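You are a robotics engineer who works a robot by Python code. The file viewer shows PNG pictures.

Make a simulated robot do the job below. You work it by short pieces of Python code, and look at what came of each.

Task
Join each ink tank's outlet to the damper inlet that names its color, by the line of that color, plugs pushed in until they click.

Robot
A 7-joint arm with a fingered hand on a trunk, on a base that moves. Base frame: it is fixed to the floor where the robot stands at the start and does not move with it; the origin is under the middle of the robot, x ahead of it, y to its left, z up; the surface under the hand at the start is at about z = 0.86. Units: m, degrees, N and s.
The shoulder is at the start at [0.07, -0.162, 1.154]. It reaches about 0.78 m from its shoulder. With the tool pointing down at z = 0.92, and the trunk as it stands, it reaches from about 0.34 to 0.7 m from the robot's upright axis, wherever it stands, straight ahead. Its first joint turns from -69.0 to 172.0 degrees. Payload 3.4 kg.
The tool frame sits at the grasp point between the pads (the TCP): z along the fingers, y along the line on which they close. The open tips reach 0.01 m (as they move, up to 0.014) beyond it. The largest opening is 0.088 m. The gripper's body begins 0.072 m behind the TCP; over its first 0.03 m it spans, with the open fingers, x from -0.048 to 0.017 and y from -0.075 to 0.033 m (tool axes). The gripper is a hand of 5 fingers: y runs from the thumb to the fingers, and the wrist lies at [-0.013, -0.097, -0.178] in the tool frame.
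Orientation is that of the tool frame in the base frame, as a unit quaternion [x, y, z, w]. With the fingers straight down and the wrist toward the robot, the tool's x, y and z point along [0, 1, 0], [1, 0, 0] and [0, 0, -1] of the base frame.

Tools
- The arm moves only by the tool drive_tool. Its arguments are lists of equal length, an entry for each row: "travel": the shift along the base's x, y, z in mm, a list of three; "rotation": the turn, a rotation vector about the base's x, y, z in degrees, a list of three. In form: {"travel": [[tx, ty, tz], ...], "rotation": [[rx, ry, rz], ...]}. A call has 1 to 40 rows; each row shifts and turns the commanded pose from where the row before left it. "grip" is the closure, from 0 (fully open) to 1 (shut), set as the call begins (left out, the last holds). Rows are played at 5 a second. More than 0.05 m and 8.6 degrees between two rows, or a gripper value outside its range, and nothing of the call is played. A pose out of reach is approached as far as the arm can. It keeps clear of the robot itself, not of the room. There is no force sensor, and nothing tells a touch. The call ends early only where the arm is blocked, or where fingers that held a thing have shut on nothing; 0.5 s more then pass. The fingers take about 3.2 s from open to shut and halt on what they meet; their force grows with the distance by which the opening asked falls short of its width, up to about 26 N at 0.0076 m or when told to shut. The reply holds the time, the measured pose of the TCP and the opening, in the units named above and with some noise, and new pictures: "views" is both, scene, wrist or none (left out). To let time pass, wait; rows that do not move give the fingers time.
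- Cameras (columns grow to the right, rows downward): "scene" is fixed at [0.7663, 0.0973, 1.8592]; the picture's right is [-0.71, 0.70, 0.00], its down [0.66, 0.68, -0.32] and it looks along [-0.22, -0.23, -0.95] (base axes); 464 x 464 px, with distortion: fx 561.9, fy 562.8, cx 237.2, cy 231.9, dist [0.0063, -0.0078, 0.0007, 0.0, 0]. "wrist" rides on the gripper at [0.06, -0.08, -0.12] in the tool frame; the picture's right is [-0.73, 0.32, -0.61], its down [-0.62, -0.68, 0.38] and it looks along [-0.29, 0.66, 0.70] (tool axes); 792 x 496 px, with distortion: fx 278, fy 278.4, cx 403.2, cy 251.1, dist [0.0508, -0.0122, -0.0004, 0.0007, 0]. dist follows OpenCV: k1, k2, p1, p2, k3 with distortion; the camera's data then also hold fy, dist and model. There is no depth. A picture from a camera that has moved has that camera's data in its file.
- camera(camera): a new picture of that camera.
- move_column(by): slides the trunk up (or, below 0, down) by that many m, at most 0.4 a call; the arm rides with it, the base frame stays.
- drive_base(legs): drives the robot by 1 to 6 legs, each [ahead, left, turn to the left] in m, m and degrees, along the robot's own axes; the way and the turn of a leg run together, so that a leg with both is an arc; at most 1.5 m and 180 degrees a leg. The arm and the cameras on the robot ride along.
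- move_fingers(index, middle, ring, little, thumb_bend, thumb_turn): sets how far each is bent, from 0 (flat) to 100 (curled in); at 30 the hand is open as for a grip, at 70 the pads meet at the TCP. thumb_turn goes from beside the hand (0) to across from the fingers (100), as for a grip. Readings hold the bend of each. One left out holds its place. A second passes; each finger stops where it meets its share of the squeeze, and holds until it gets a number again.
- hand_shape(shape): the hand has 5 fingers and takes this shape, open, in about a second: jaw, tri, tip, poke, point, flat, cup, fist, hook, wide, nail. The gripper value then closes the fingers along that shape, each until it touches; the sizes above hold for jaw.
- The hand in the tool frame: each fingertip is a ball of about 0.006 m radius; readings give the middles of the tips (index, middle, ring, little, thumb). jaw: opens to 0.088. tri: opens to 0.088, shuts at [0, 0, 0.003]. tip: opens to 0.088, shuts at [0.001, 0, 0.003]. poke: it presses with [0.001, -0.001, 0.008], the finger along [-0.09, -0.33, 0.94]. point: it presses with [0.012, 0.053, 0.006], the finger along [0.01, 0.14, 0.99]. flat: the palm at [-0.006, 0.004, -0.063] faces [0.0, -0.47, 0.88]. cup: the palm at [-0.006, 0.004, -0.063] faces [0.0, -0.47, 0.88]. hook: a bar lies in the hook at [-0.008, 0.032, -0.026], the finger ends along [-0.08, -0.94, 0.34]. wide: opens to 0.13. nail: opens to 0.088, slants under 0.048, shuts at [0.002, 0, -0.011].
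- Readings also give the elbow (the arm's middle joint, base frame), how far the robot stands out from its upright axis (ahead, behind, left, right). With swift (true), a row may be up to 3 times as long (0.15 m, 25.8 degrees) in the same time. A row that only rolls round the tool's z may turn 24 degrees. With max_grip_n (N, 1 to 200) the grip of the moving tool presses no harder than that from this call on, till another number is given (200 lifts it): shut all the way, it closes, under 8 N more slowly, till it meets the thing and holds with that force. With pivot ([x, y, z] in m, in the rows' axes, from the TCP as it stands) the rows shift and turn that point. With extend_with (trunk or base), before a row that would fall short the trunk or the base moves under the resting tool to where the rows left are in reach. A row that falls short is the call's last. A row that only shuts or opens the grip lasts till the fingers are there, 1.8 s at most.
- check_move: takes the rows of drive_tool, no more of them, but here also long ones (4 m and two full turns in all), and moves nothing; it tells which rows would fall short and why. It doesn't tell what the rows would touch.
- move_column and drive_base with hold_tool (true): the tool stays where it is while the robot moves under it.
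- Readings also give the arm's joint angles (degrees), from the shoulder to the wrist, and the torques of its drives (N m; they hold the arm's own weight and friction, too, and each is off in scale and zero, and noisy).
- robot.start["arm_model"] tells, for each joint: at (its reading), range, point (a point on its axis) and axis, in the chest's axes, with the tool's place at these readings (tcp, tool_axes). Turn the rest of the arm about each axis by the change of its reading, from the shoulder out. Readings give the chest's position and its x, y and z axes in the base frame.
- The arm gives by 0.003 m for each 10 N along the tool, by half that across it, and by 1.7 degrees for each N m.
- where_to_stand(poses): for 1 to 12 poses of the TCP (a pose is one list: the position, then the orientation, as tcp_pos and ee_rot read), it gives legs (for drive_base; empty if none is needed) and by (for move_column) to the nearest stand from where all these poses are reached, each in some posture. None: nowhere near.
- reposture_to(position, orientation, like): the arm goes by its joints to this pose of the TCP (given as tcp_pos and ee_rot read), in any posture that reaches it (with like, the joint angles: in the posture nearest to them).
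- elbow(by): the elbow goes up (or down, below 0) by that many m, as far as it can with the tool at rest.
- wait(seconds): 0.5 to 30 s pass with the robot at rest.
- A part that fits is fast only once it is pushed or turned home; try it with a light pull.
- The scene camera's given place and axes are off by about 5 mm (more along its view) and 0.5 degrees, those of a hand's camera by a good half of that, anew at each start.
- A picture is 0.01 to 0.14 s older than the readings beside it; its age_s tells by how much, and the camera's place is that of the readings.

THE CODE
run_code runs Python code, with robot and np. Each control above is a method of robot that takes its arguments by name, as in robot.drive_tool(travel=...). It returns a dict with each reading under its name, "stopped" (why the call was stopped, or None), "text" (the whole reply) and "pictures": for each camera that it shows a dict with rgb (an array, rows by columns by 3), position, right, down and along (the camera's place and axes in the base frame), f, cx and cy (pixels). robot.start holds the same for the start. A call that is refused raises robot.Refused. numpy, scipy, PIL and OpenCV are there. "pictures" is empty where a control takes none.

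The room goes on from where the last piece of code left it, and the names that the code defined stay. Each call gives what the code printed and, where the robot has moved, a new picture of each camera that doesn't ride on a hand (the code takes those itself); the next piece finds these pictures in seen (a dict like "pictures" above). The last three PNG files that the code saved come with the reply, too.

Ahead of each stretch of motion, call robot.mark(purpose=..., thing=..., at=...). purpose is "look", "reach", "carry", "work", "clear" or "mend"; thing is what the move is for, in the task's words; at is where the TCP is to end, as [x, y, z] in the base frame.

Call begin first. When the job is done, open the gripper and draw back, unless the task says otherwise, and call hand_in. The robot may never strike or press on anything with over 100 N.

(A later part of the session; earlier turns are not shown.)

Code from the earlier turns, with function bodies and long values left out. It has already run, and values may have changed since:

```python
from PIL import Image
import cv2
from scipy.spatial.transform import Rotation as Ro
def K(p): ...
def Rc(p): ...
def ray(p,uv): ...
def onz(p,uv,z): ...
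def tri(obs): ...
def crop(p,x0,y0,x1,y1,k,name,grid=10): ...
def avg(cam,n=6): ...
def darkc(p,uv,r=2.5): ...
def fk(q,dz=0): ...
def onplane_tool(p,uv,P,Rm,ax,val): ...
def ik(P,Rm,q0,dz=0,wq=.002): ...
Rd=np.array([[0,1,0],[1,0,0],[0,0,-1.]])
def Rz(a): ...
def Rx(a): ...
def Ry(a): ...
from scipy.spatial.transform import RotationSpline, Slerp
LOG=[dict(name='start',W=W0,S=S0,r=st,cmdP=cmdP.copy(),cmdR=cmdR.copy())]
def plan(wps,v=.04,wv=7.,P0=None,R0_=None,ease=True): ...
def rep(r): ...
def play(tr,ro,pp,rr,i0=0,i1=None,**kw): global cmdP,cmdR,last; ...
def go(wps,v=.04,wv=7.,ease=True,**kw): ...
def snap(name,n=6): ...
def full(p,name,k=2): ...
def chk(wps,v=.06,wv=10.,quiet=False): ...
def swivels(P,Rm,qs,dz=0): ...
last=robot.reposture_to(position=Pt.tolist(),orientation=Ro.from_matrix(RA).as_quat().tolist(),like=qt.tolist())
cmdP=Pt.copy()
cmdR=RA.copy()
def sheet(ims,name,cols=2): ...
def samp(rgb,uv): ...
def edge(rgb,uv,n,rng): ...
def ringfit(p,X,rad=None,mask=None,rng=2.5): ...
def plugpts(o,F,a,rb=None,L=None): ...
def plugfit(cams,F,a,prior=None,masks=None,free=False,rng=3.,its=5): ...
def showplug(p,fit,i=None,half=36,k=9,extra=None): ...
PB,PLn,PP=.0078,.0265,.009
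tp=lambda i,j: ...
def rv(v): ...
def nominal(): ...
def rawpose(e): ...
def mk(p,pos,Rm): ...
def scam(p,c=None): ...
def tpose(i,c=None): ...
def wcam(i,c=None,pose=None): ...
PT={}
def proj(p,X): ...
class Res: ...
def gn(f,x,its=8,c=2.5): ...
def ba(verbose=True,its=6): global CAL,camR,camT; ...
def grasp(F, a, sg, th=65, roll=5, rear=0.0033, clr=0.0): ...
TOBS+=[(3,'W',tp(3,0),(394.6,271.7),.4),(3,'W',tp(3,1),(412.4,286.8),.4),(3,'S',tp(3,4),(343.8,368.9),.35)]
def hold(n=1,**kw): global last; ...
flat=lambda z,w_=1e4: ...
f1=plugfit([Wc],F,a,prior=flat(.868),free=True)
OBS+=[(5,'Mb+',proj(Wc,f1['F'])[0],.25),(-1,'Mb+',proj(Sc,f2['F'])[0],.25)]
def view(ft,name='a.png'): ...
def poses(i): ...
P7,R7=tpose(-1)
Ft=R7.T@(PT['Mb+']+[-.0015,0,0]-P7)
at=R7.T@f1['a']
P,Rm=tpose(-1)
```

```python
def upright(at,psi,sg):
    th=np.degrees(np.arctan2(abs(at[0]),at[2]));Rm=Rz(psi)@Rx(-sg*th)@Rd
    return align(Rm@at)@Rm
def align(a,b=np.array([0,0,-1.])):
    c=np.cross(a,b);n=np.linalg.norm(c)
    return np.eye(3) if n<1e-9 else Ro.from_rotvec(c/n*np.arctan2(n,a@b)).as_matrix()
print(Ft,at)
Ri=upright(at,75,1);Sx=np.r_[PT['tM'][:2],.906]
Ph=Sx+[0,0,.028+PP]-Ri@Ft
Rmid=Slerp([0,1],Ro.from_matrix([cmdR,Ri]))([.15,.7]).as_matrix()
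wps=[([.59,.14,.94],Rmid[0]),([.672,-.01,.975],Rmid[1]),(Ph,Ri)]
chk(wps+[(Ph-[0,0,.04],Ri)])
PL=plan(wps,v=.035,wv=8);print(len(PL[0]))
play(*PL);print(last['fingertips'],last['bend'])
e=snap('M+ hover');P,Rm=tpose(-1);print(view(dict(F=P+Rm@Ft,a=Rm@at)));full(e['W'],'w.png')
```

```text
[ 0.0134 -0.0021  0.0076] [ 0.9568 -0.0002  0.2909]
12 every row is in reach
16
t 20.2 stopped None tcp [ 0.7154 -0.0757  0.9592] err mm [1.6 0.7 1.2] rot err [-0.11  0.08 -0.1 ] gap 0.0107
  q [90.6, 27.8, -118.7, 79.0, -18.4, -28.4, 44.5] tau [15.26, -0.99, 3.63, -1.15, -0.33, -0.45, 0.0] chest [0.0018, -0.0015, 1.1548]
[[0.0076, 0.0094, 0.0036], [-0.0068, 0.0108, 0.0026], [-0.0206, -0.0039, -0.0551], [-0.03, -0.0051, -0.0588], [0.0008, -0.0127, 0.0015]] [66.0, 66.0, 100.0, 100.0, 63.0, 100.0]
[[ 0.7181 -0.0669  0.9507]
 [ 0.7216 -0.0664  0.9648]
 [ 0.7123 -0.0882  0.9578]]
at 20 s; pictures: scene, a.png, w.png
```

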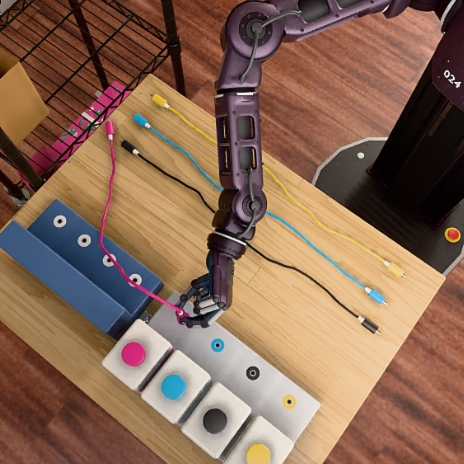

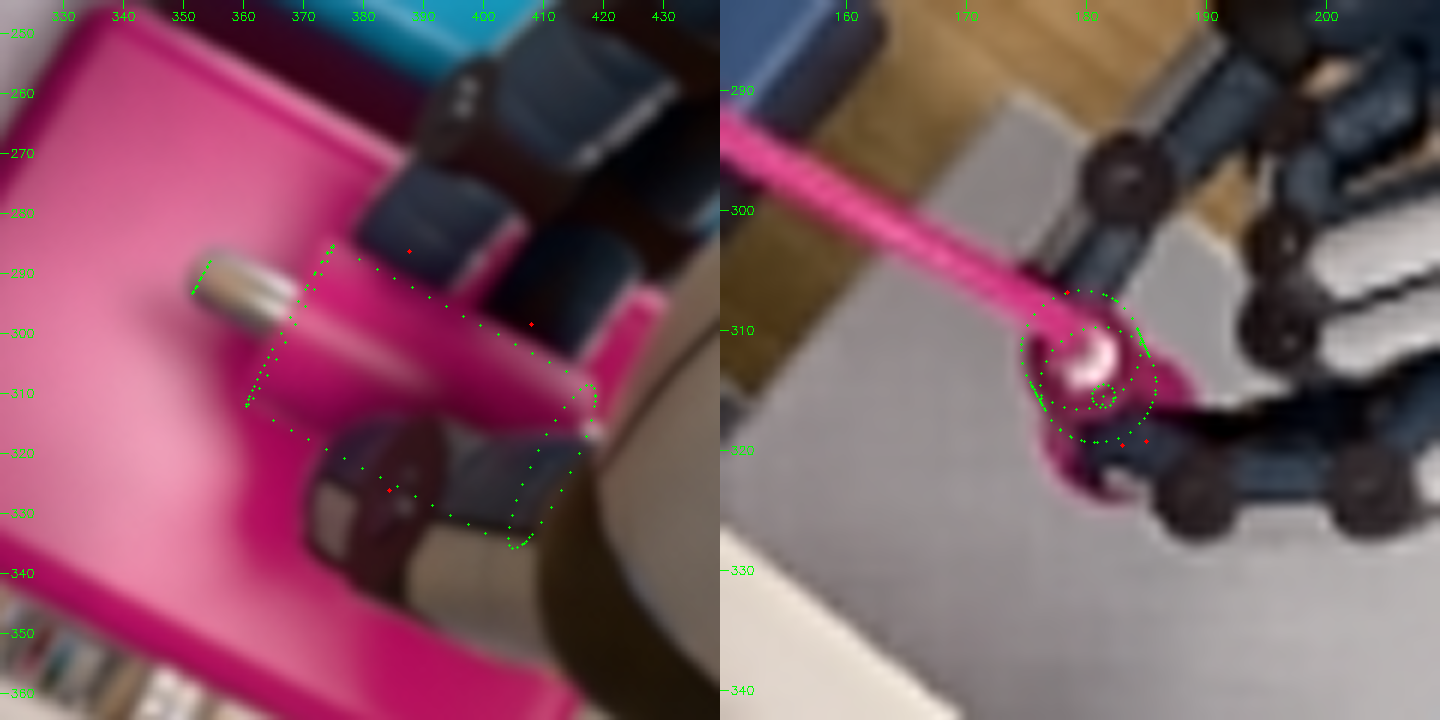

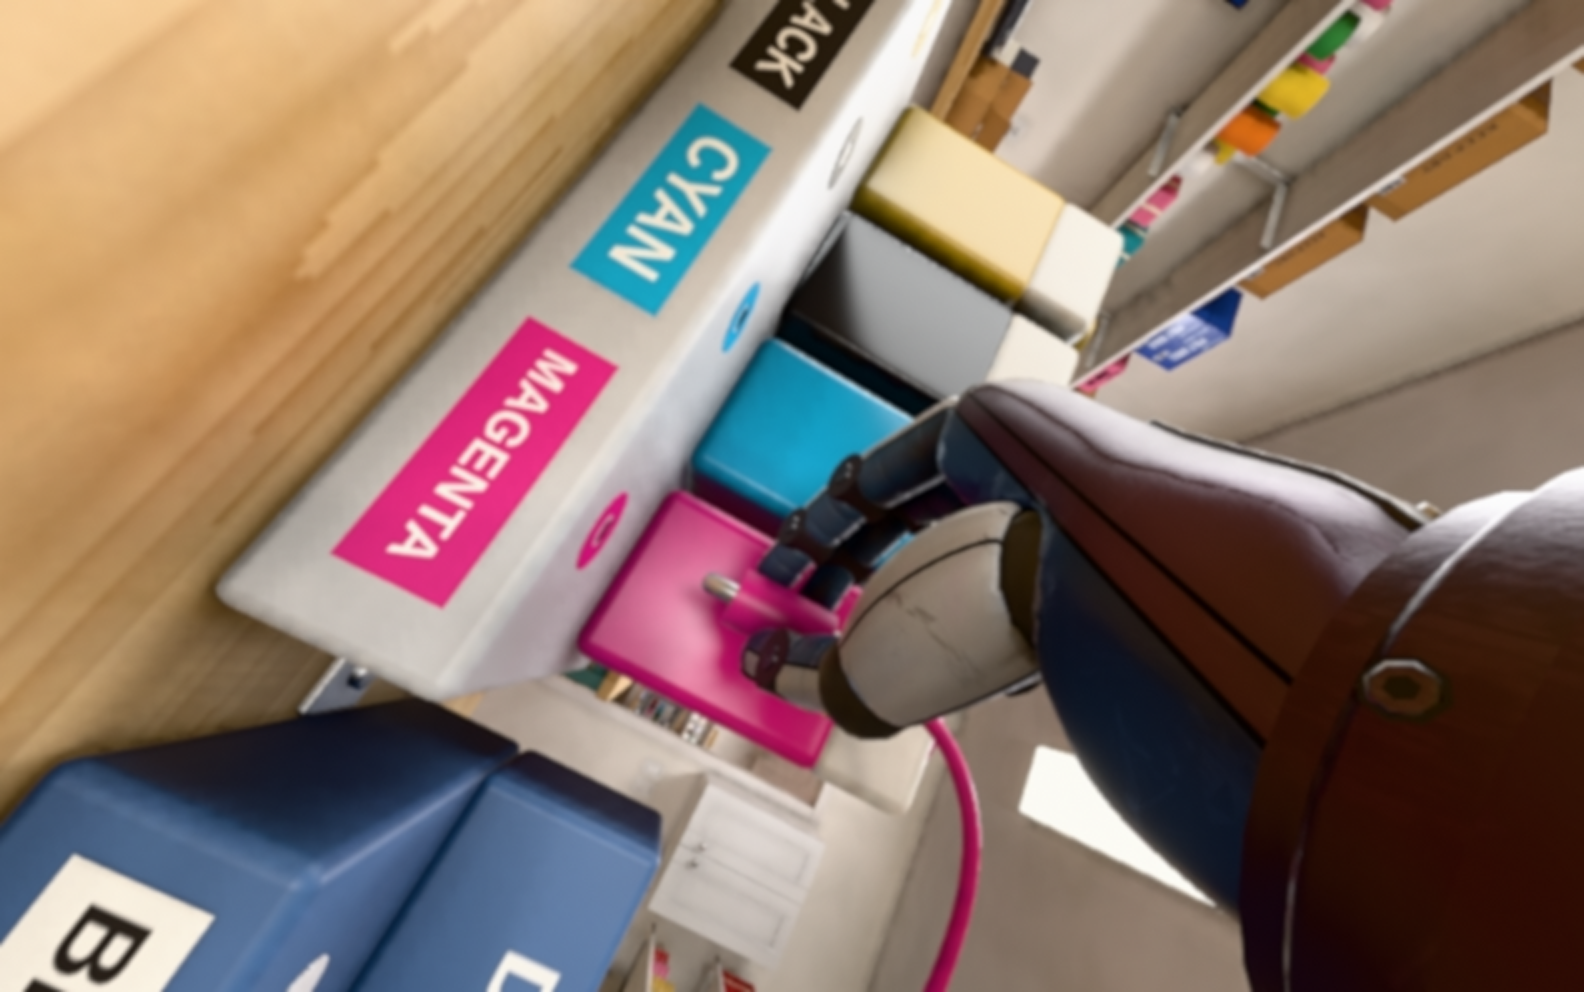

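```python
e=LOG[-1];Wc,Sc=wcam(-1),scam(e['S'])
crop(Sc,40,80,240,340,5,'a.png',20)
for u in[(109.5,122),(111.5,136),(150,73.5),(100,124),(60,163),(0,221)]:print(u,onz(Sc,u,.869),onz(Sc,u,.861))
im=crop(Wc,270,220,430,350,8,None)
for uv in proj(Wc,np.array([PT['tM']+[.011*np.cos(t),.011*np.sin(t),0] for t in np.linspace(0,6.28,30)]+[PT['tM']])):cv2.circle(im,tuple(((uv-[270,220]+.5)*8).round().astype(int).tolist()),2,(0,255,0),-1)
Image.fromarray(im).save('b.png');poses(-1)
```

```text
(109.5, 122) [ 0.5521 -0.4783  0.869 ] [ 0.5504 -0.4829  0.861 ]
(111.5, 136) [ 0.5697 -0.4516  0.869 ] [ 0.5681 -0.456   0.861 ]
(150, 73.5) [ 0.4187 -0.5061  0.869 ] [ 0.4159 -0.5109  0.861 ]
(100, 124) [ 0.5687 -0.4881  0.869 ] [ 0.5671 -0.4928  0.861 ]
(60, 163) [ 0.6799 -0.477   0.869 ] [ 0.6792 -0.4815  0.861 ]
(0, 221) [ 0.8362 -0.462   0.869 ] [ 0.8368 -0.4664  0.861 ]
M+ hover read-cmd [1.6 0.7 1.2] cam-cmd [-0.2  0.8  0.9] fk-cmd [1.  2.  3.3] rot [-0.11  0.08 -0.1 ] [-0.09 -0.13  0.1 ] [-0.26 -0.05 -0.04]
at 20 s; pictures: a.png, b.png
```

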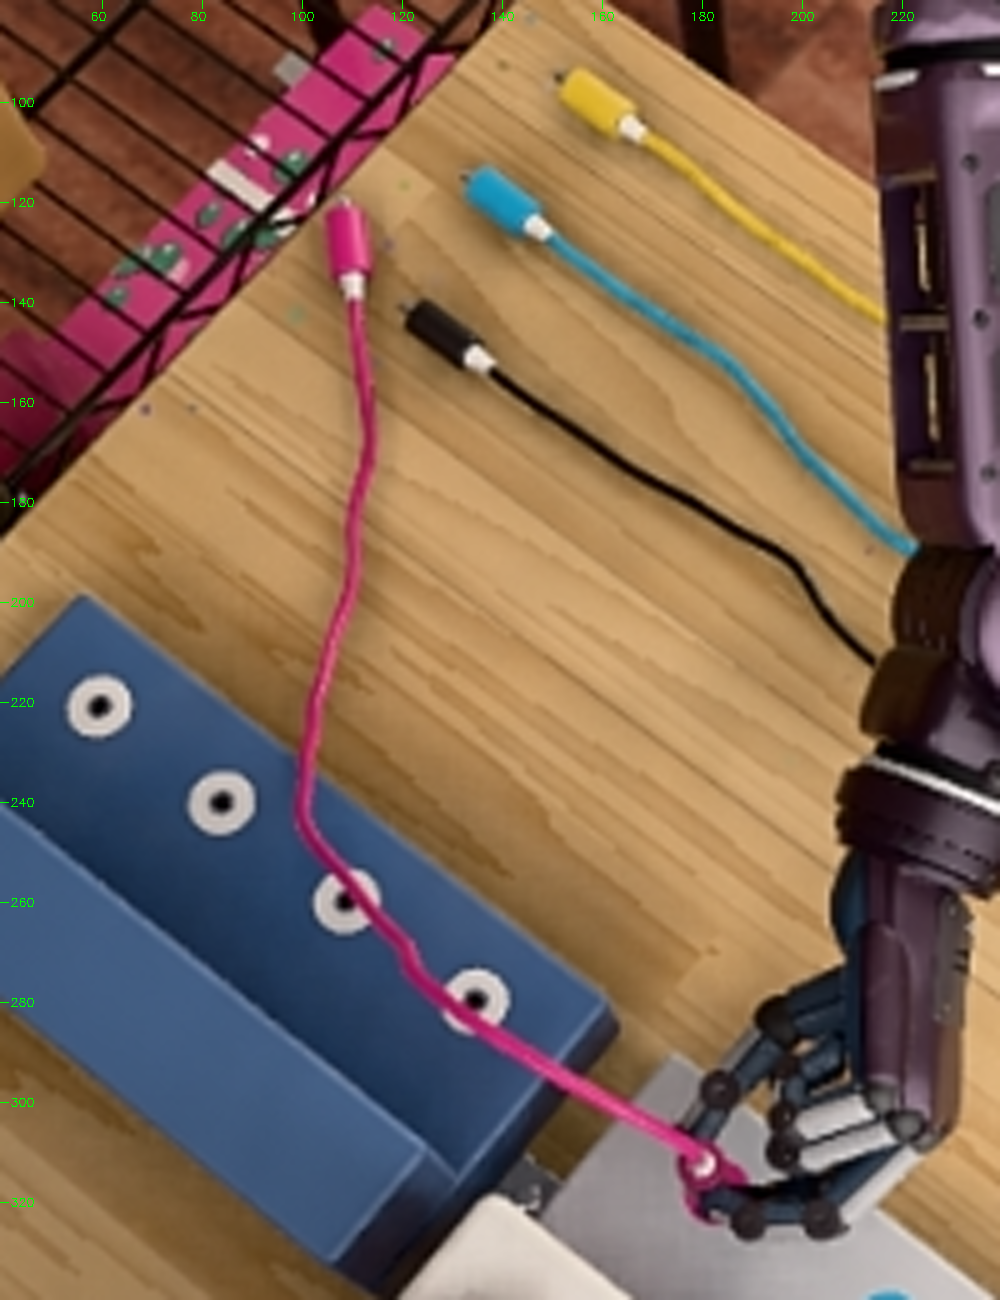

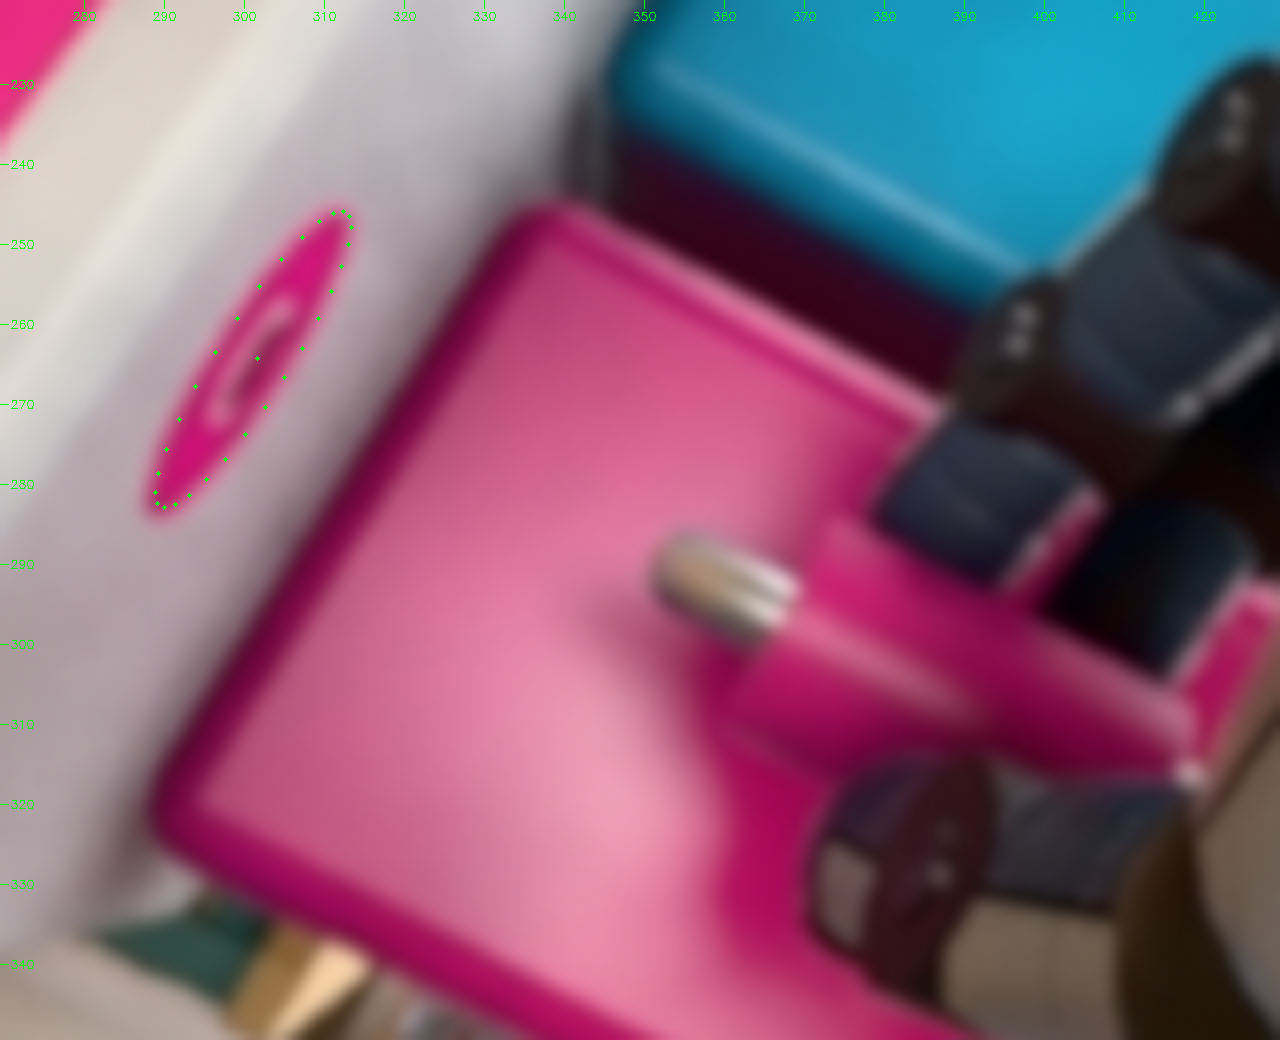

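```python
TOBS=[(a,b,c,d,(s_ if isinstance(c,str) else (1.1 if b=='W' else .6))) for a,b,c,d,s_ in TOBS]
def addrings(keys,sig=.25,mask=None):
    i=len(LOG)-1;Wc=wcam(i)
    for k in keys:
        u,r,m,n=ringfit(Wc,PT[k],mask=mask);print(k,u,u-proj(Wc,PT[k])[0],round(r*1000,2),round(m,2),n);OBS.append((i,k,u,sig))
addrings(['tM','tC'])
TOBS+=[(5,'S','screw',(331.3,347.2),.3),(6,'S','screw',(345.3,348),.3)]
ba(False,4);print({k:PT[k] for k in('tM','dM','M+')})
P,Rm=tpose(-1);Wc=wcam(-1)
print('tool-cmd',(P-cmdP)*1000)
i=9;P9,R9=tpose(i);W9=wcam(i)
ft=plugfit([W9],P9+R9@Ft,R9@at,prior=lambda F,a:np.array([((R9.T@(F-P9))[1]+.0017)*3e3,((R9.T@a)[1]+.01)*100]),masks=[lambda P,uv,kd:(uv[:,1]<311)|(uv[:,0]<372)])
Ft,at=R9.T@(ft['F']-P9),R9.T@ft['a'];print(Ft,at,Rm@at)
print('pin px',proj(Wc,P+Rm@(Ft+at*.007)))
tip=onplane_tool(Wc,(355.3,291.8),P,Rm,1,Ft[1]);print(tip,Ft+at*.007,'off',(P+Rm@tip-PT['tM'])*1000)
sheet([showplug(W9,ft,0,45,8),showplug(Wc,dict(F=P+Rm@Ft,a=Rm@at),None,45,8)],'a.png')
```

```text
tM [300.9369 264.7886] [-0.7012  0.5727] 11.09 0.1 60
tC [369.978  158.5362] [-0.5277  0.4002] 11.33 0.11 60
chi2 50 88 scene [ 3.32  1.38 13.91  0.39  0.16 -0.17] mount [-0.33  2.73  2.19  0.07 -0.1   0.15] +- [0.44 0.44 0.48 0.11 0.09 0.1 ]
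{'tM': array([ 0.7164, -0.0795,  0.9051]), 'dM': array([ 0.7482, -0.3077,  0.9049]), 'M+': array([0.5967, 0.1911, 0.8673])}
tool-cmd [0.6688 0.7835 1.0581]
[ 0.013  -0.0015  0.009 ] [ 0.9198 -0.0132  0.3921] [ 0.1007 -0.042  -0.994 ]
pin px [[355.456  293.3929]]
[ 0.0203 -0.0015  0.0106] [ 0.0194 -0.0016  0.0117] off [ 1.7653  1.3778 31.5172]
at 20 s; pictures: a.png
```

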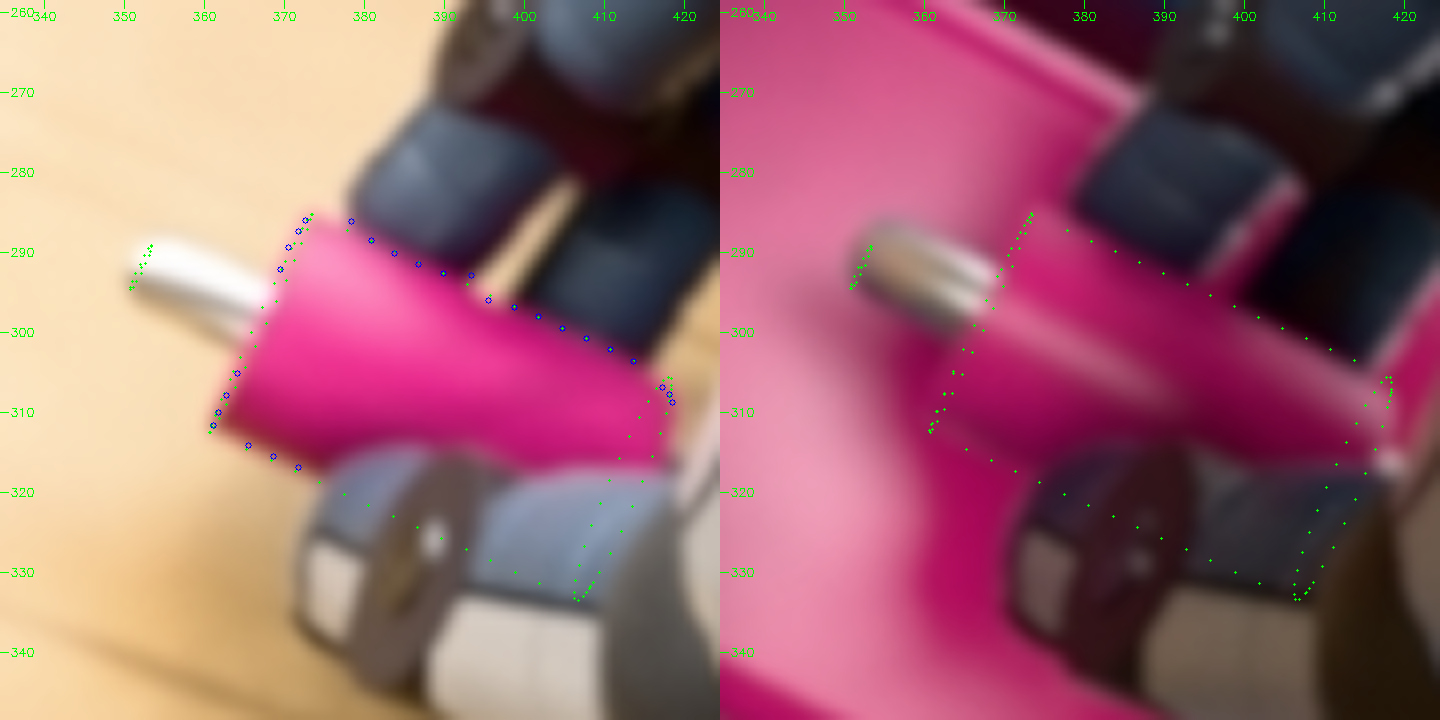

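```python
at=np.array([.954,0,.3]);at/=np.linalg.norm(at);Ft=np.array([.0205,-.0018,.0101])-at*.007
go([(cmdP+[-.001,-.001,-.015],cmdR),(cmdP+[-.001,-.001,-.0268],cmdR)],v=.012)
def sview(k,name='a.png'):
    e=LOG[-1];Wc,Sc=wcam(-1),scam(e['S']);P,Rm=tpose(-1);ft=dict(F=P+Rm@Ft,a=Rm@at)
    ring=np.array([PT[k]+[.0112*np.cos(t),.0112*np.sin(t),0] for t in np.linspace(0,6.28,17)]+[PT[k]])
    sheet([showplug(Wc,ft,None,45,8,ring),showplug(Sc,ft,None,15,24,ring)],name)
    print('apex-socket mm',((ft['F']+ft['a']*PP-PT[k])*1000).round(1),'axis',ft['a'].round(3),'tool-cmd',((P-e['cmdP'])*1000).round(1))
e=snap('M+ near');sview('tM');crop(wcam(-1),320,255,400,325,14,'b.png',5)
```

```text
t 21.4 stopped None tcp [ 0.7143 -0.0768  0.9319] err mm [1.5 0.6 0.7] rot err [-0.11  0.08 -0.1 ] gap 0.0107
  q [85.5, 27.5, -116.0, 76.4, -23.3, -28.3, 45.7] tau [14.72, -0.36, 3.9, -1.36, -0.48, -0.49, 0.06] chest [0.0018, -0.0015, 1.1548]
apex-socket mm [ 0.9 -0.7  2.1] axis [ 0.009 -0.003 -1.   ] tool-cmd [ 1.4 -0.1  0.5]
at 21 s; pictures: scene, a.png, b.png
```

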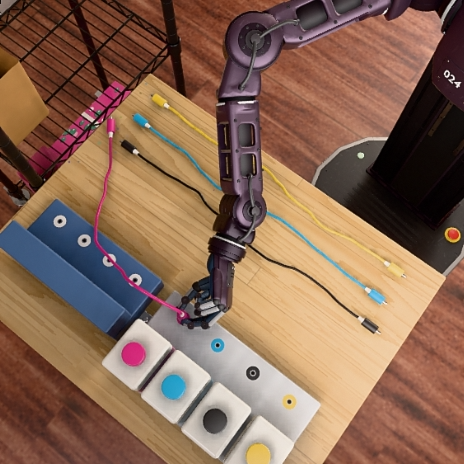

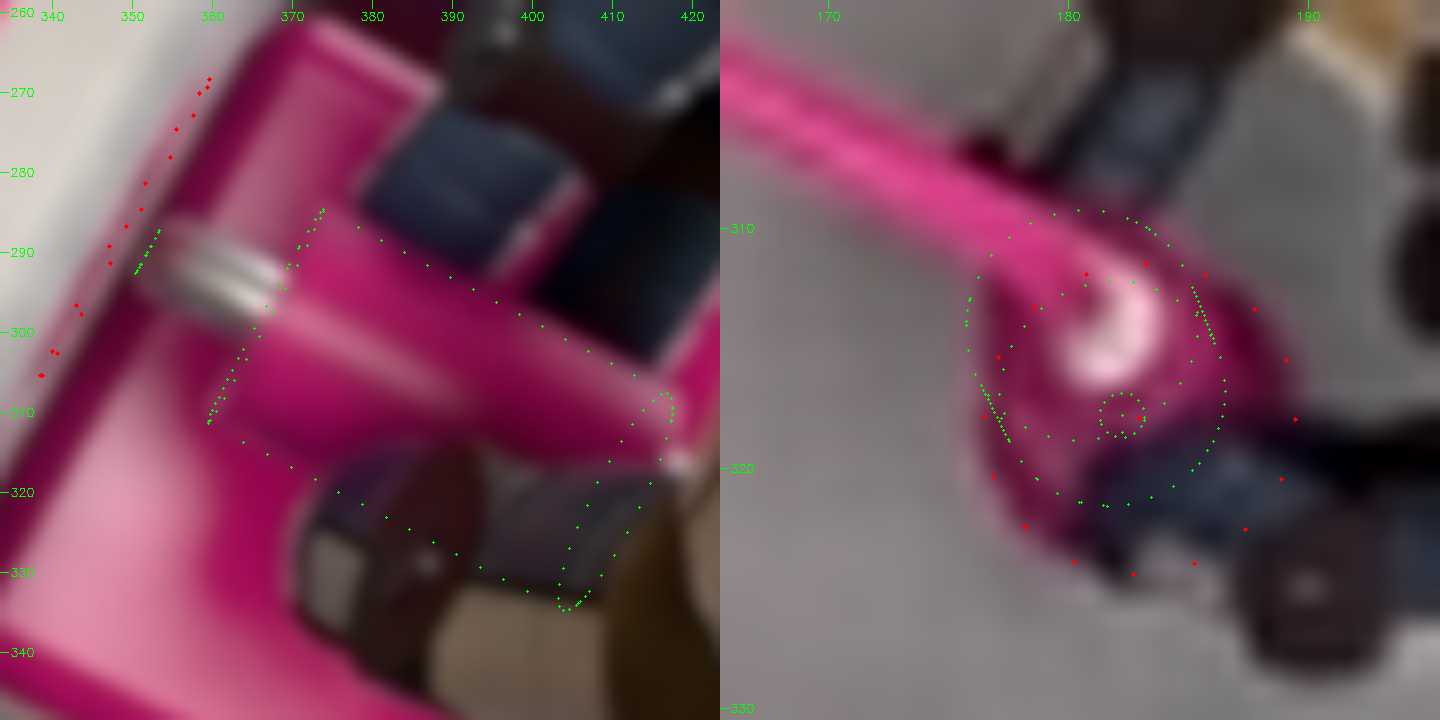

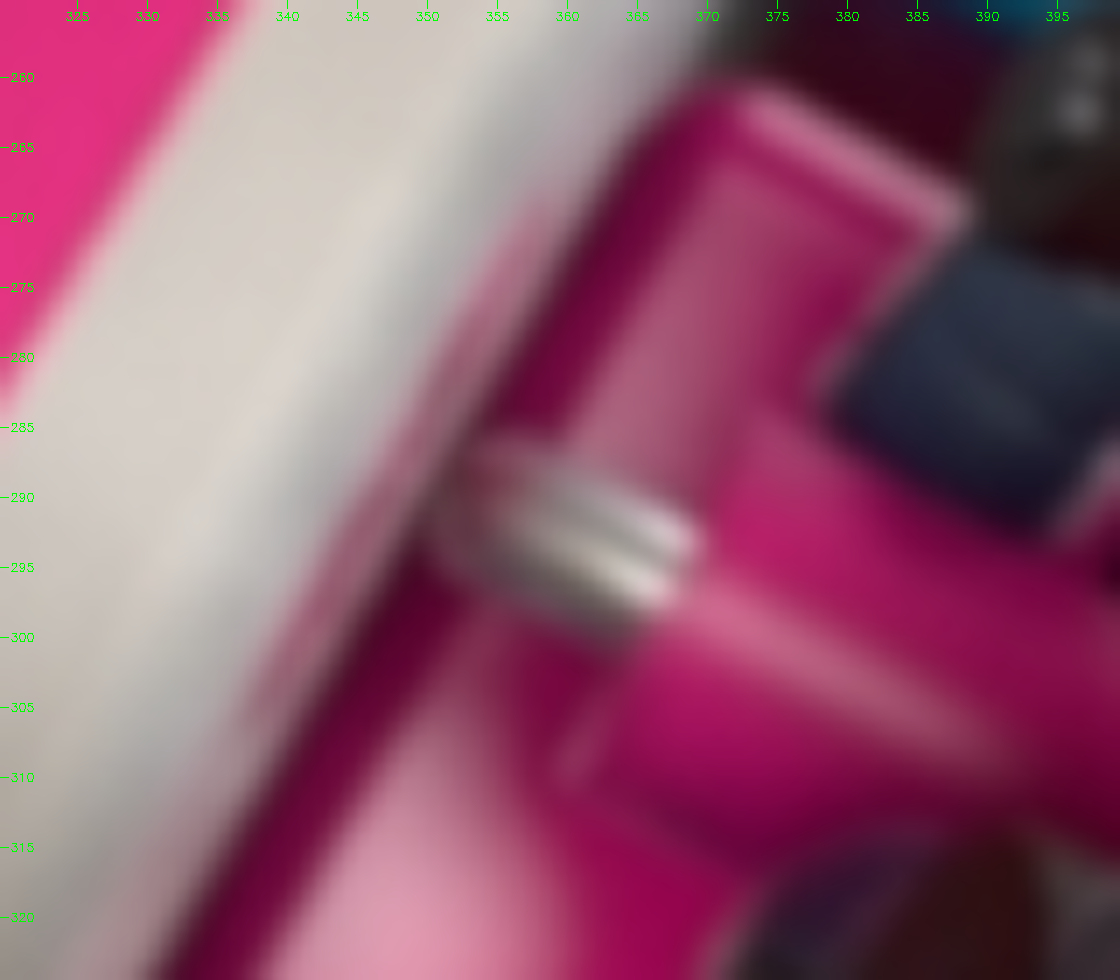

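```python
def force(ref,r=None):
    r=r or last;P,Rm,pts,axs=fk(r['joint angles']);J=np.cross(axs,P-pts);sg=np.array([.4,.35,.2,.3,.08,.08,.04])
    d=np.array(r['joint torques'])-ref['joint torques'];F=np.linalg.lstsq(J/sg[:,None],-d/sg,rcond=None)[0];print('force on hand',F.round(1));return F
ref=last
robot.mark(purpose='work',thing='magenta line plug into the magenta tank outlet',at=(cmdP+[0,0,-.012]).tolist())
go([(cmdP+[-.0005,0,-.002],cmdR),(cmdP+[-.0005,0,-.008],cmdR)],v=.0025,ease=False);force(ref);print(last['fingertips'])
e=snap('M+ in1');sview('tM')
```

```text
t 22.7 stopped None tcp [ 0.7125 -0.0754  0.9265] err mm [0.2 2.  3.3] rot err [-0.13 -0.24  0.06] gap 0.0102
  q [84.2, 27.4, -115.2, 75.9, -24.7, -28.5, 46.0] tau [11.26, 1.22, 2.56, -1.02, 0.22, -0.12, 0.12] chest [0.0009, 0.0001, 1.1531]
force on hand [3.4 2.3 3.3]
[[0.0081, 0.0084, 0.0025], [-0.0077, 0.0098, 0.0032], [-0.0206, -0.0039, -0.0551], [-0.03, -0.0051, -0.0588], [-0.0012, -0.0133, 0.002]]
apex-socket mm [-0.7  1.1 -3.3] axis [ 0.013 -0.004 -1.   ] tool-cmd [0.2 1.7 3. ]
at 23 s; pictures: scene, a.png
```

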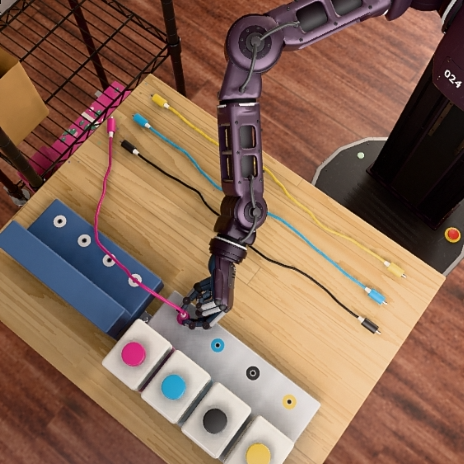

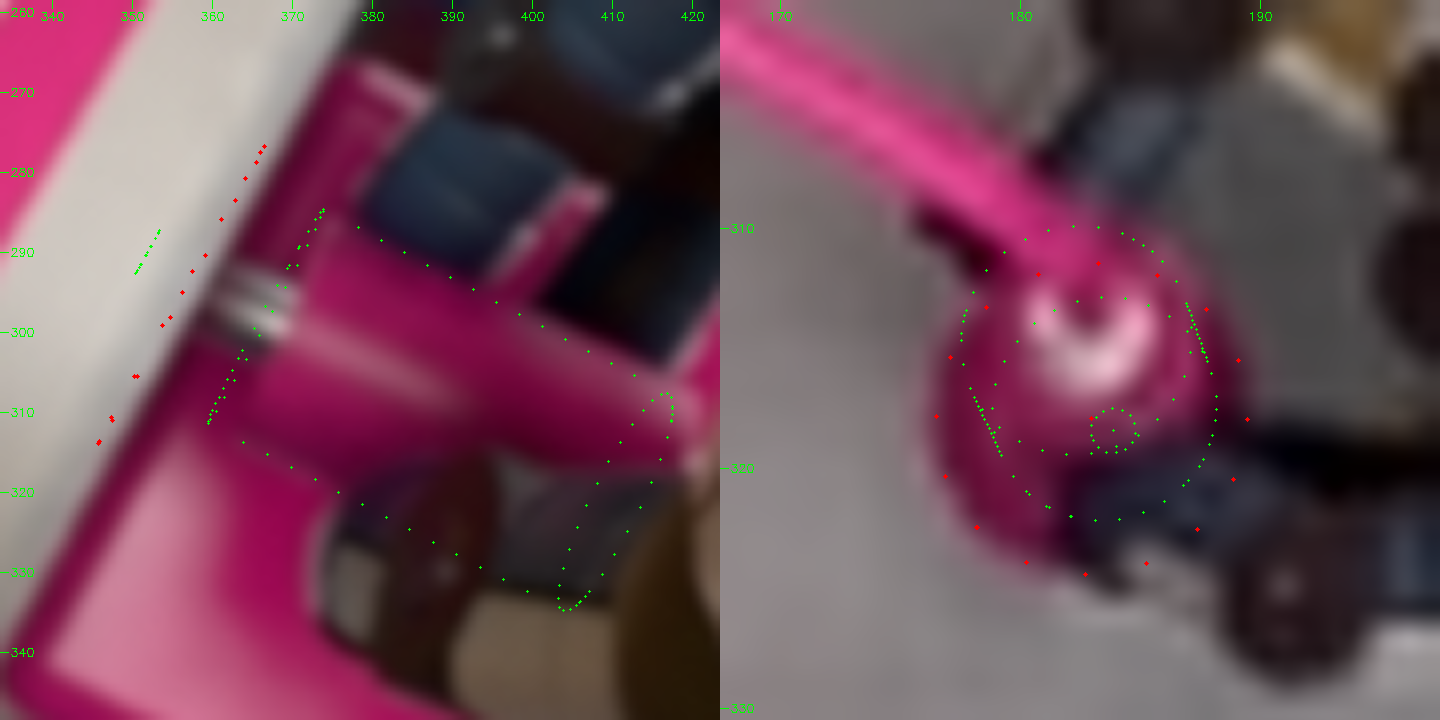

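```python
for e in LOG: print(e['name'],e['r']['robot x, y, heading'],e['r']['chest position'],e['r']['chest axes'][0],e['r']['chest axes'][1])
for i in(-3,-2,-1):poses(i)
P,Rm,pts,axs=fk(last['joint angles']);print(np.cross(axs,P-pts));print(np.array(last['joint torques'])-ref['joint torques'])
sheet([crop(LOG[i]['W'],320,250,430,345,7,None) for i in(-2,-1)]+[crop(LOG[i]['S'],165,300,203,333,20,None) for i in(-2,-1)],'b.png');full(LOG[-1]['W'],'w.png')
```

```text
start [-0.0018, 0.0009, 0.1] [0.0005, -0.0011, 1.154] [1.0, 0.0, -0.0006] [0.0, 1.0, 0.002]
way1 [-0.0018, 0.0009, 0.1] [0.001, -0.0012, 1.1534] [1.0, -0.0001, -0.0012] [0.0001, 1.0, 0.0008]
way2 [-0.0018, 0.0009, 0.1] [0.001, -0.0012, 1.1536] [1.0, 0.0, -0.0012] [0.0, 1.0, 0.0008]
M+ at [-0.0018, 0.0009, 0.1] [0.0009, -0.001, 1.1532] [1.0, 0.0, -0.0012] [0.0, 1.0, 0.0006]
M+ shut [-0.0018, 0.0009, 0.1] [0.0005, -0.001, 1.1532] [1.0, 0.0001, -0.0007] [-0.0001, 1.0, 0.0006]
M+ lift [-0.0018, 0.0009, 0.1] [0.001, -0.0011, 1.1532] [1.0, 0.0, -0.0012] [0.0, 1.0, 0.0007]
M+ at2 [-0.0018, 0.0009, 0.1] [0.0005, -0.0009, 1.1533] [1.0, 0.0, -0.0007] [0.0, 1.0, 0.0005]
M+ shut2 [-0.0018, 0.0009, 0.1] [0.0008, -0.001, 1.1532] [1.0, 0.0, -0.0011] [0.0, 1.0, 0.0006]
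M+ shut3 [-0.0018, 0.0009, 0.1] [0.0007, -0.0009, 1.1532] [1.0, 0.0, -0.0009] [0.0, 1.0, 0.0005]
M+ lift2 [-0.0018, 0.0009, 0.1] [0.0009, -0.0009, 1.153] [1.0, 0.0, -0.0011] [0.0, 1.0, 0.0005]
M+ hover [-0.0018, 0.0009, 0.1] [0.0018, -0.0015, 1.1548] [1.0, 0.0, -0.0013] [0.0, 1.0, 0.0014]
M+ near [-0.0018, 0.0009, 0.1] [0.0018, -0.0015, 1.1548] [1.0, 0.0, -0.0013] [0.0, 1.0, 0.0014]
M+ in1 [-0.0018, 0.0009, 0.1] [0.0009, 0.0001, 1.1531] [1.0, 0.0001, -0.0005] [-0.0001, 1.0, 0.0009]
M+ hover read-cmd [1.6 0.7 1.2] cam-cmd [-0.2  0.6  1. ] fk-cmd [1.  2.  3.3] rot [-0.11  0.08 -0.1 ] [-0.09 -0.07  0.11] [-0.26 -0.05 -0.04]
M+ near read-cmd [1.5 0.6 0.7] cam-cmd [ 1.2 -0.8  0.2] fk-cmd [0.6 2.6 2.3] rot [-0.11  0.08 -0.1 ] [-0.02 -0.01 -0.04] [-0.24 -0.02 -0.01]
M+ in1 read-cmd [0.2 2.  3.3] cam-cmd [0.2 1.4 2.8] fk-cmd [-0.4  4.9  3.1] rot [-0.13 -0.24  0.06] [-0.04 -0.16  0.02] [-0.22 -0.27  0.03]
[[ 0.2269  0.      0.6416]
 [ 0.0866 -0.6612 -0.0088]
 [ 0.1122  0.1428  0.3721]
 [-0.2519  0.3685 -0.0763]
 [-0.0182 -0.0519 -0.0952]
 [-0.0783  0.143  -0.1169]
 [-0.0126  0.0137 -0.0263]]
[-3.46  1.58 -1.34  0.34  0.7   0.37  0.06]
at 23 s; pictures: b.png, w.png
```

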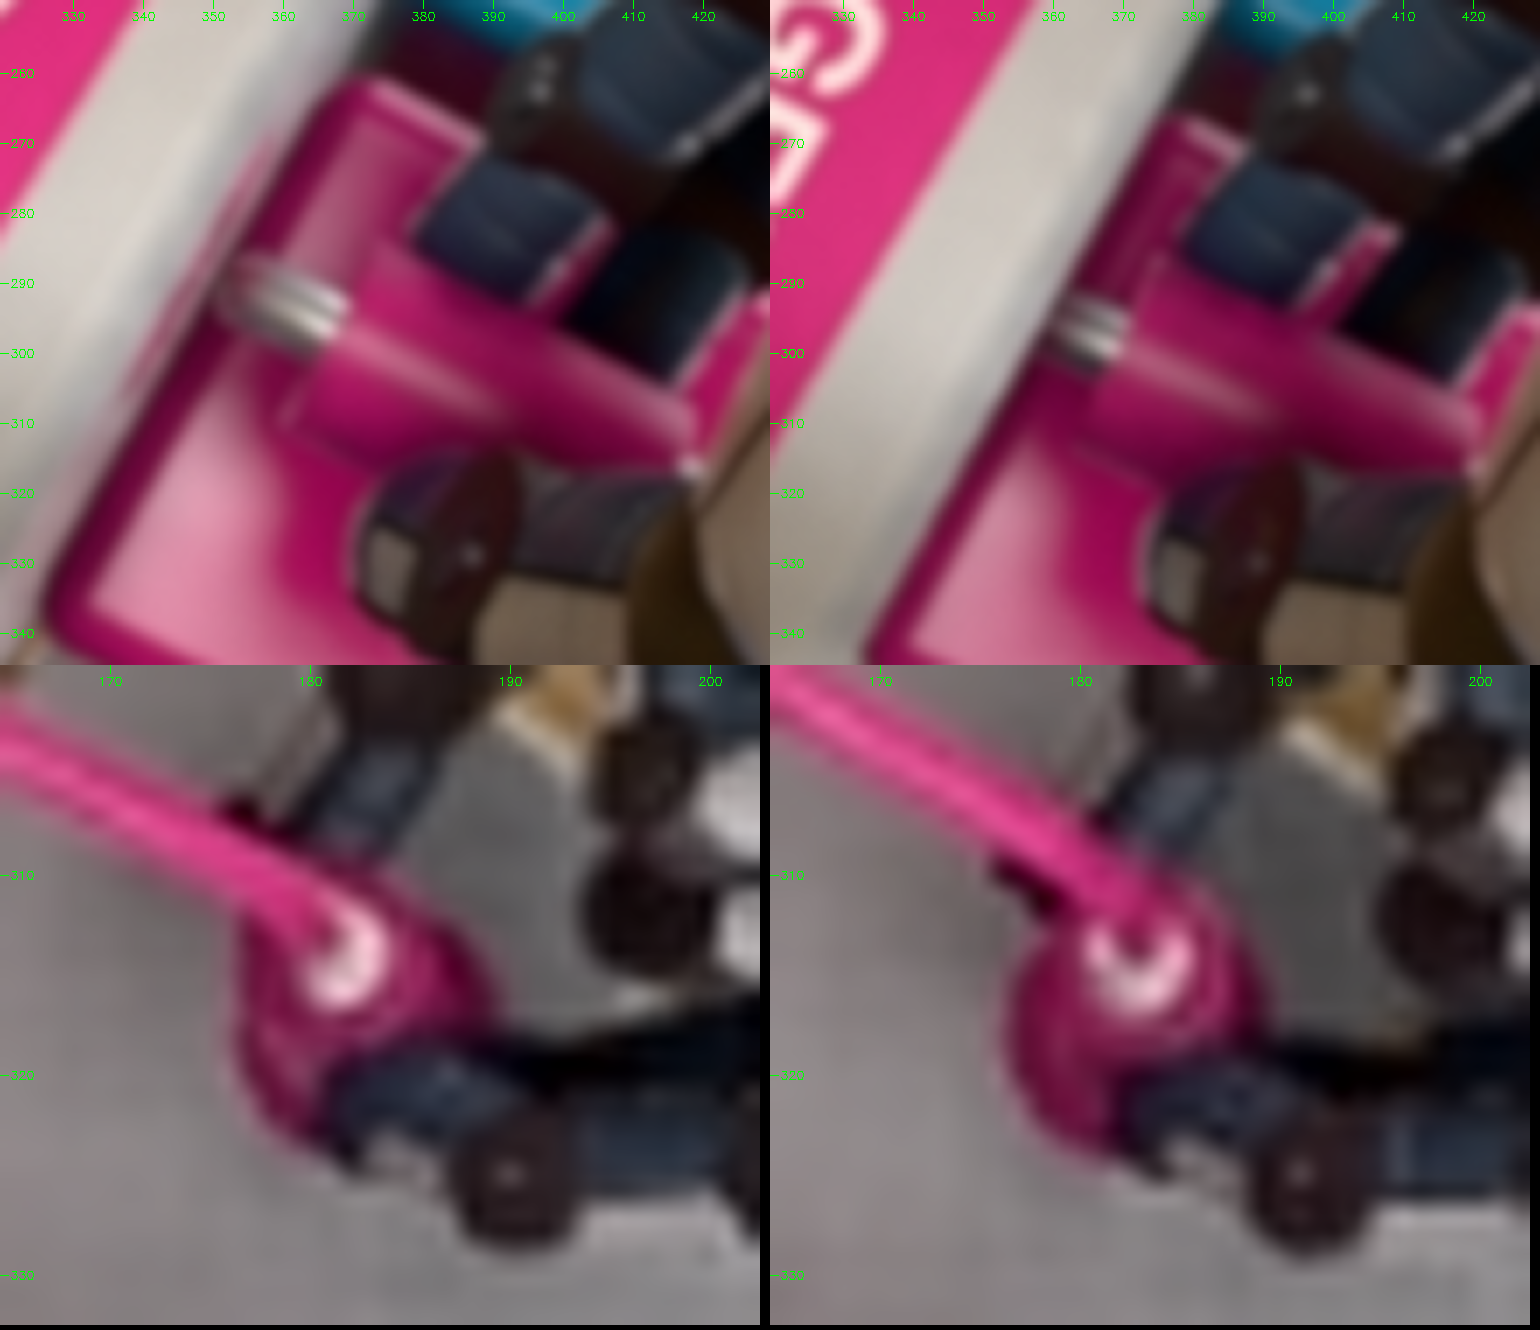

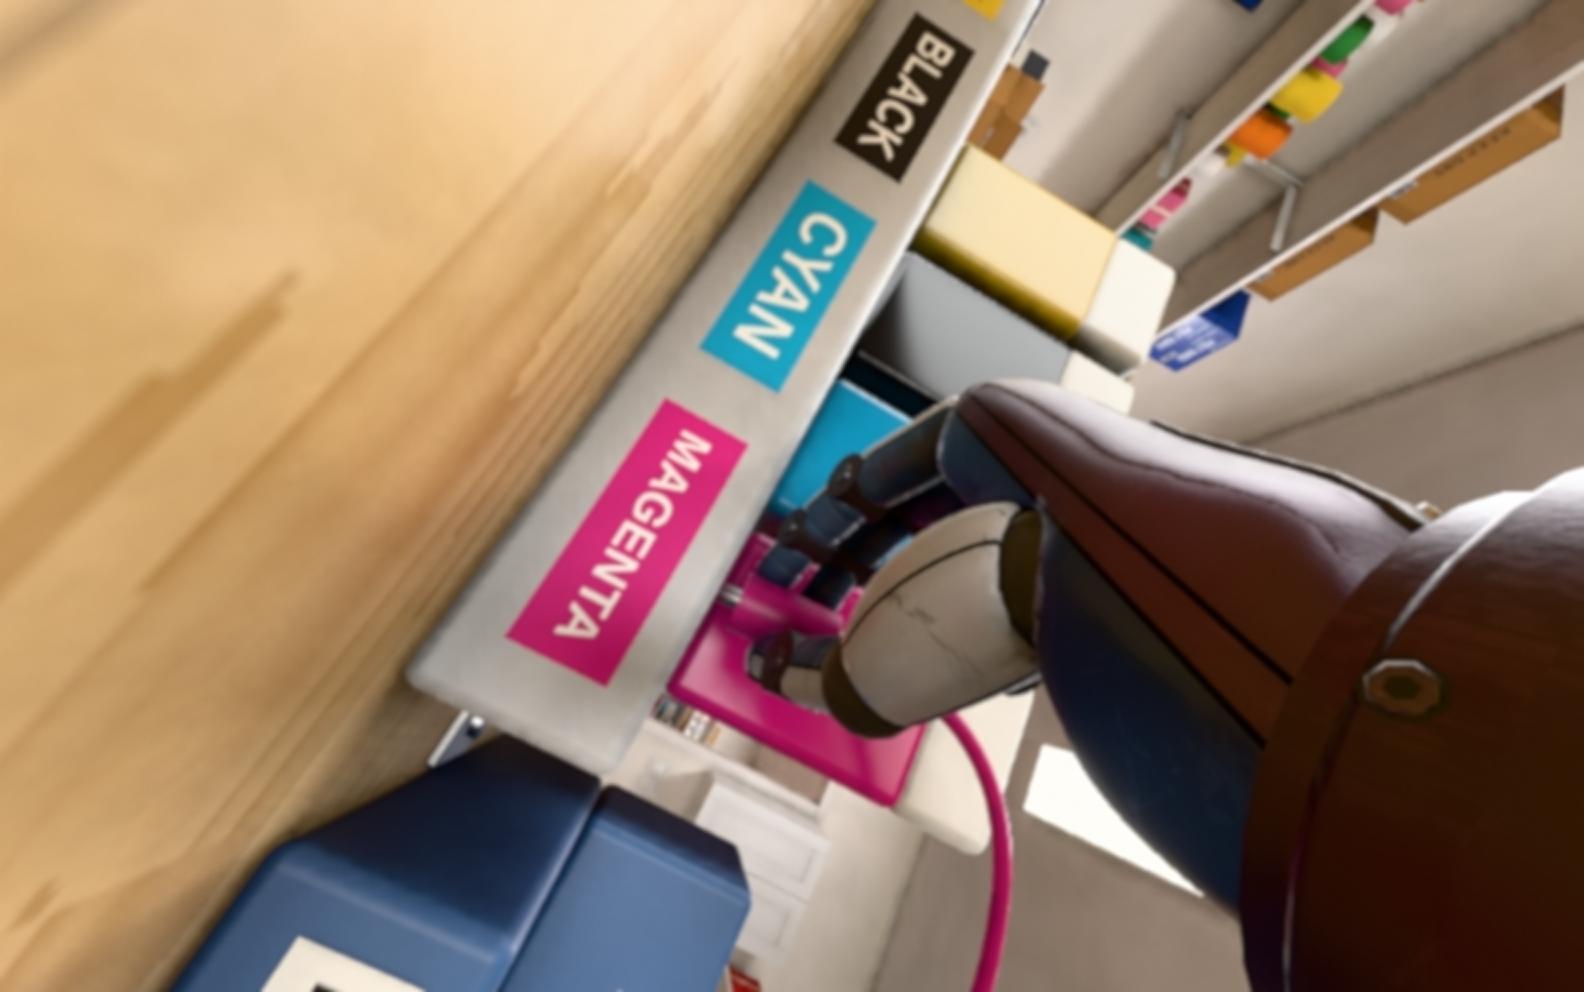

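```python
go([(cmdP+[.0013,-.0005,-.0035],cmdR)],v=.0015,ease=False);force(ref);print(last['fingertips'],last['chest axes'])
e=snap('M+ in2');sview('tM')
sheet([crop(LOG[i]['W'],320,250,430,345,7,None) for i in(-2,-1)]+[crop(LOG[i]['S'],165,300,203,333,20,None) for i in(-2,-1)],'b.png')
```

```text
t 23.9 stopped None tcp [ 0.7141 -0.076   0.925 ] err mm [0.5 1.9 5.3] rot err [-0.07 -0.34 -0.03] gap 0.0103
  q [83.6, 27.3, -114.7, 75.2, -25.4, -28.1, 46.3] tau [9.94, 0.62, 2.0, -1.57, 0.43, 0.23, 0.18] chest [-0.0009, -0.0011, 1.1542]
force on hand [-2.8  0.3  7.7]
[[0.0053, 0.0102, 0.0033], [-0.0077, 0.0098, 0.0032], [-0.0206, -0.0039, -0.0551], [-0.03, -0.0051, -0.0588], [-0.0016, -0.0117, 0.0024]] [[1.0, -0.0001, 0.0001], [0.0001, 1.0, 0.001], [-0.0001, -0.001, 1.0]]
apex-socket mm [ 1.1 -0.2 -5. ] axis [ 0.015 -0.003 -1.   ] tool-cmd [0.7 0.8 4.9]
at 24 s; pictures: scene, a.png, b.png
```

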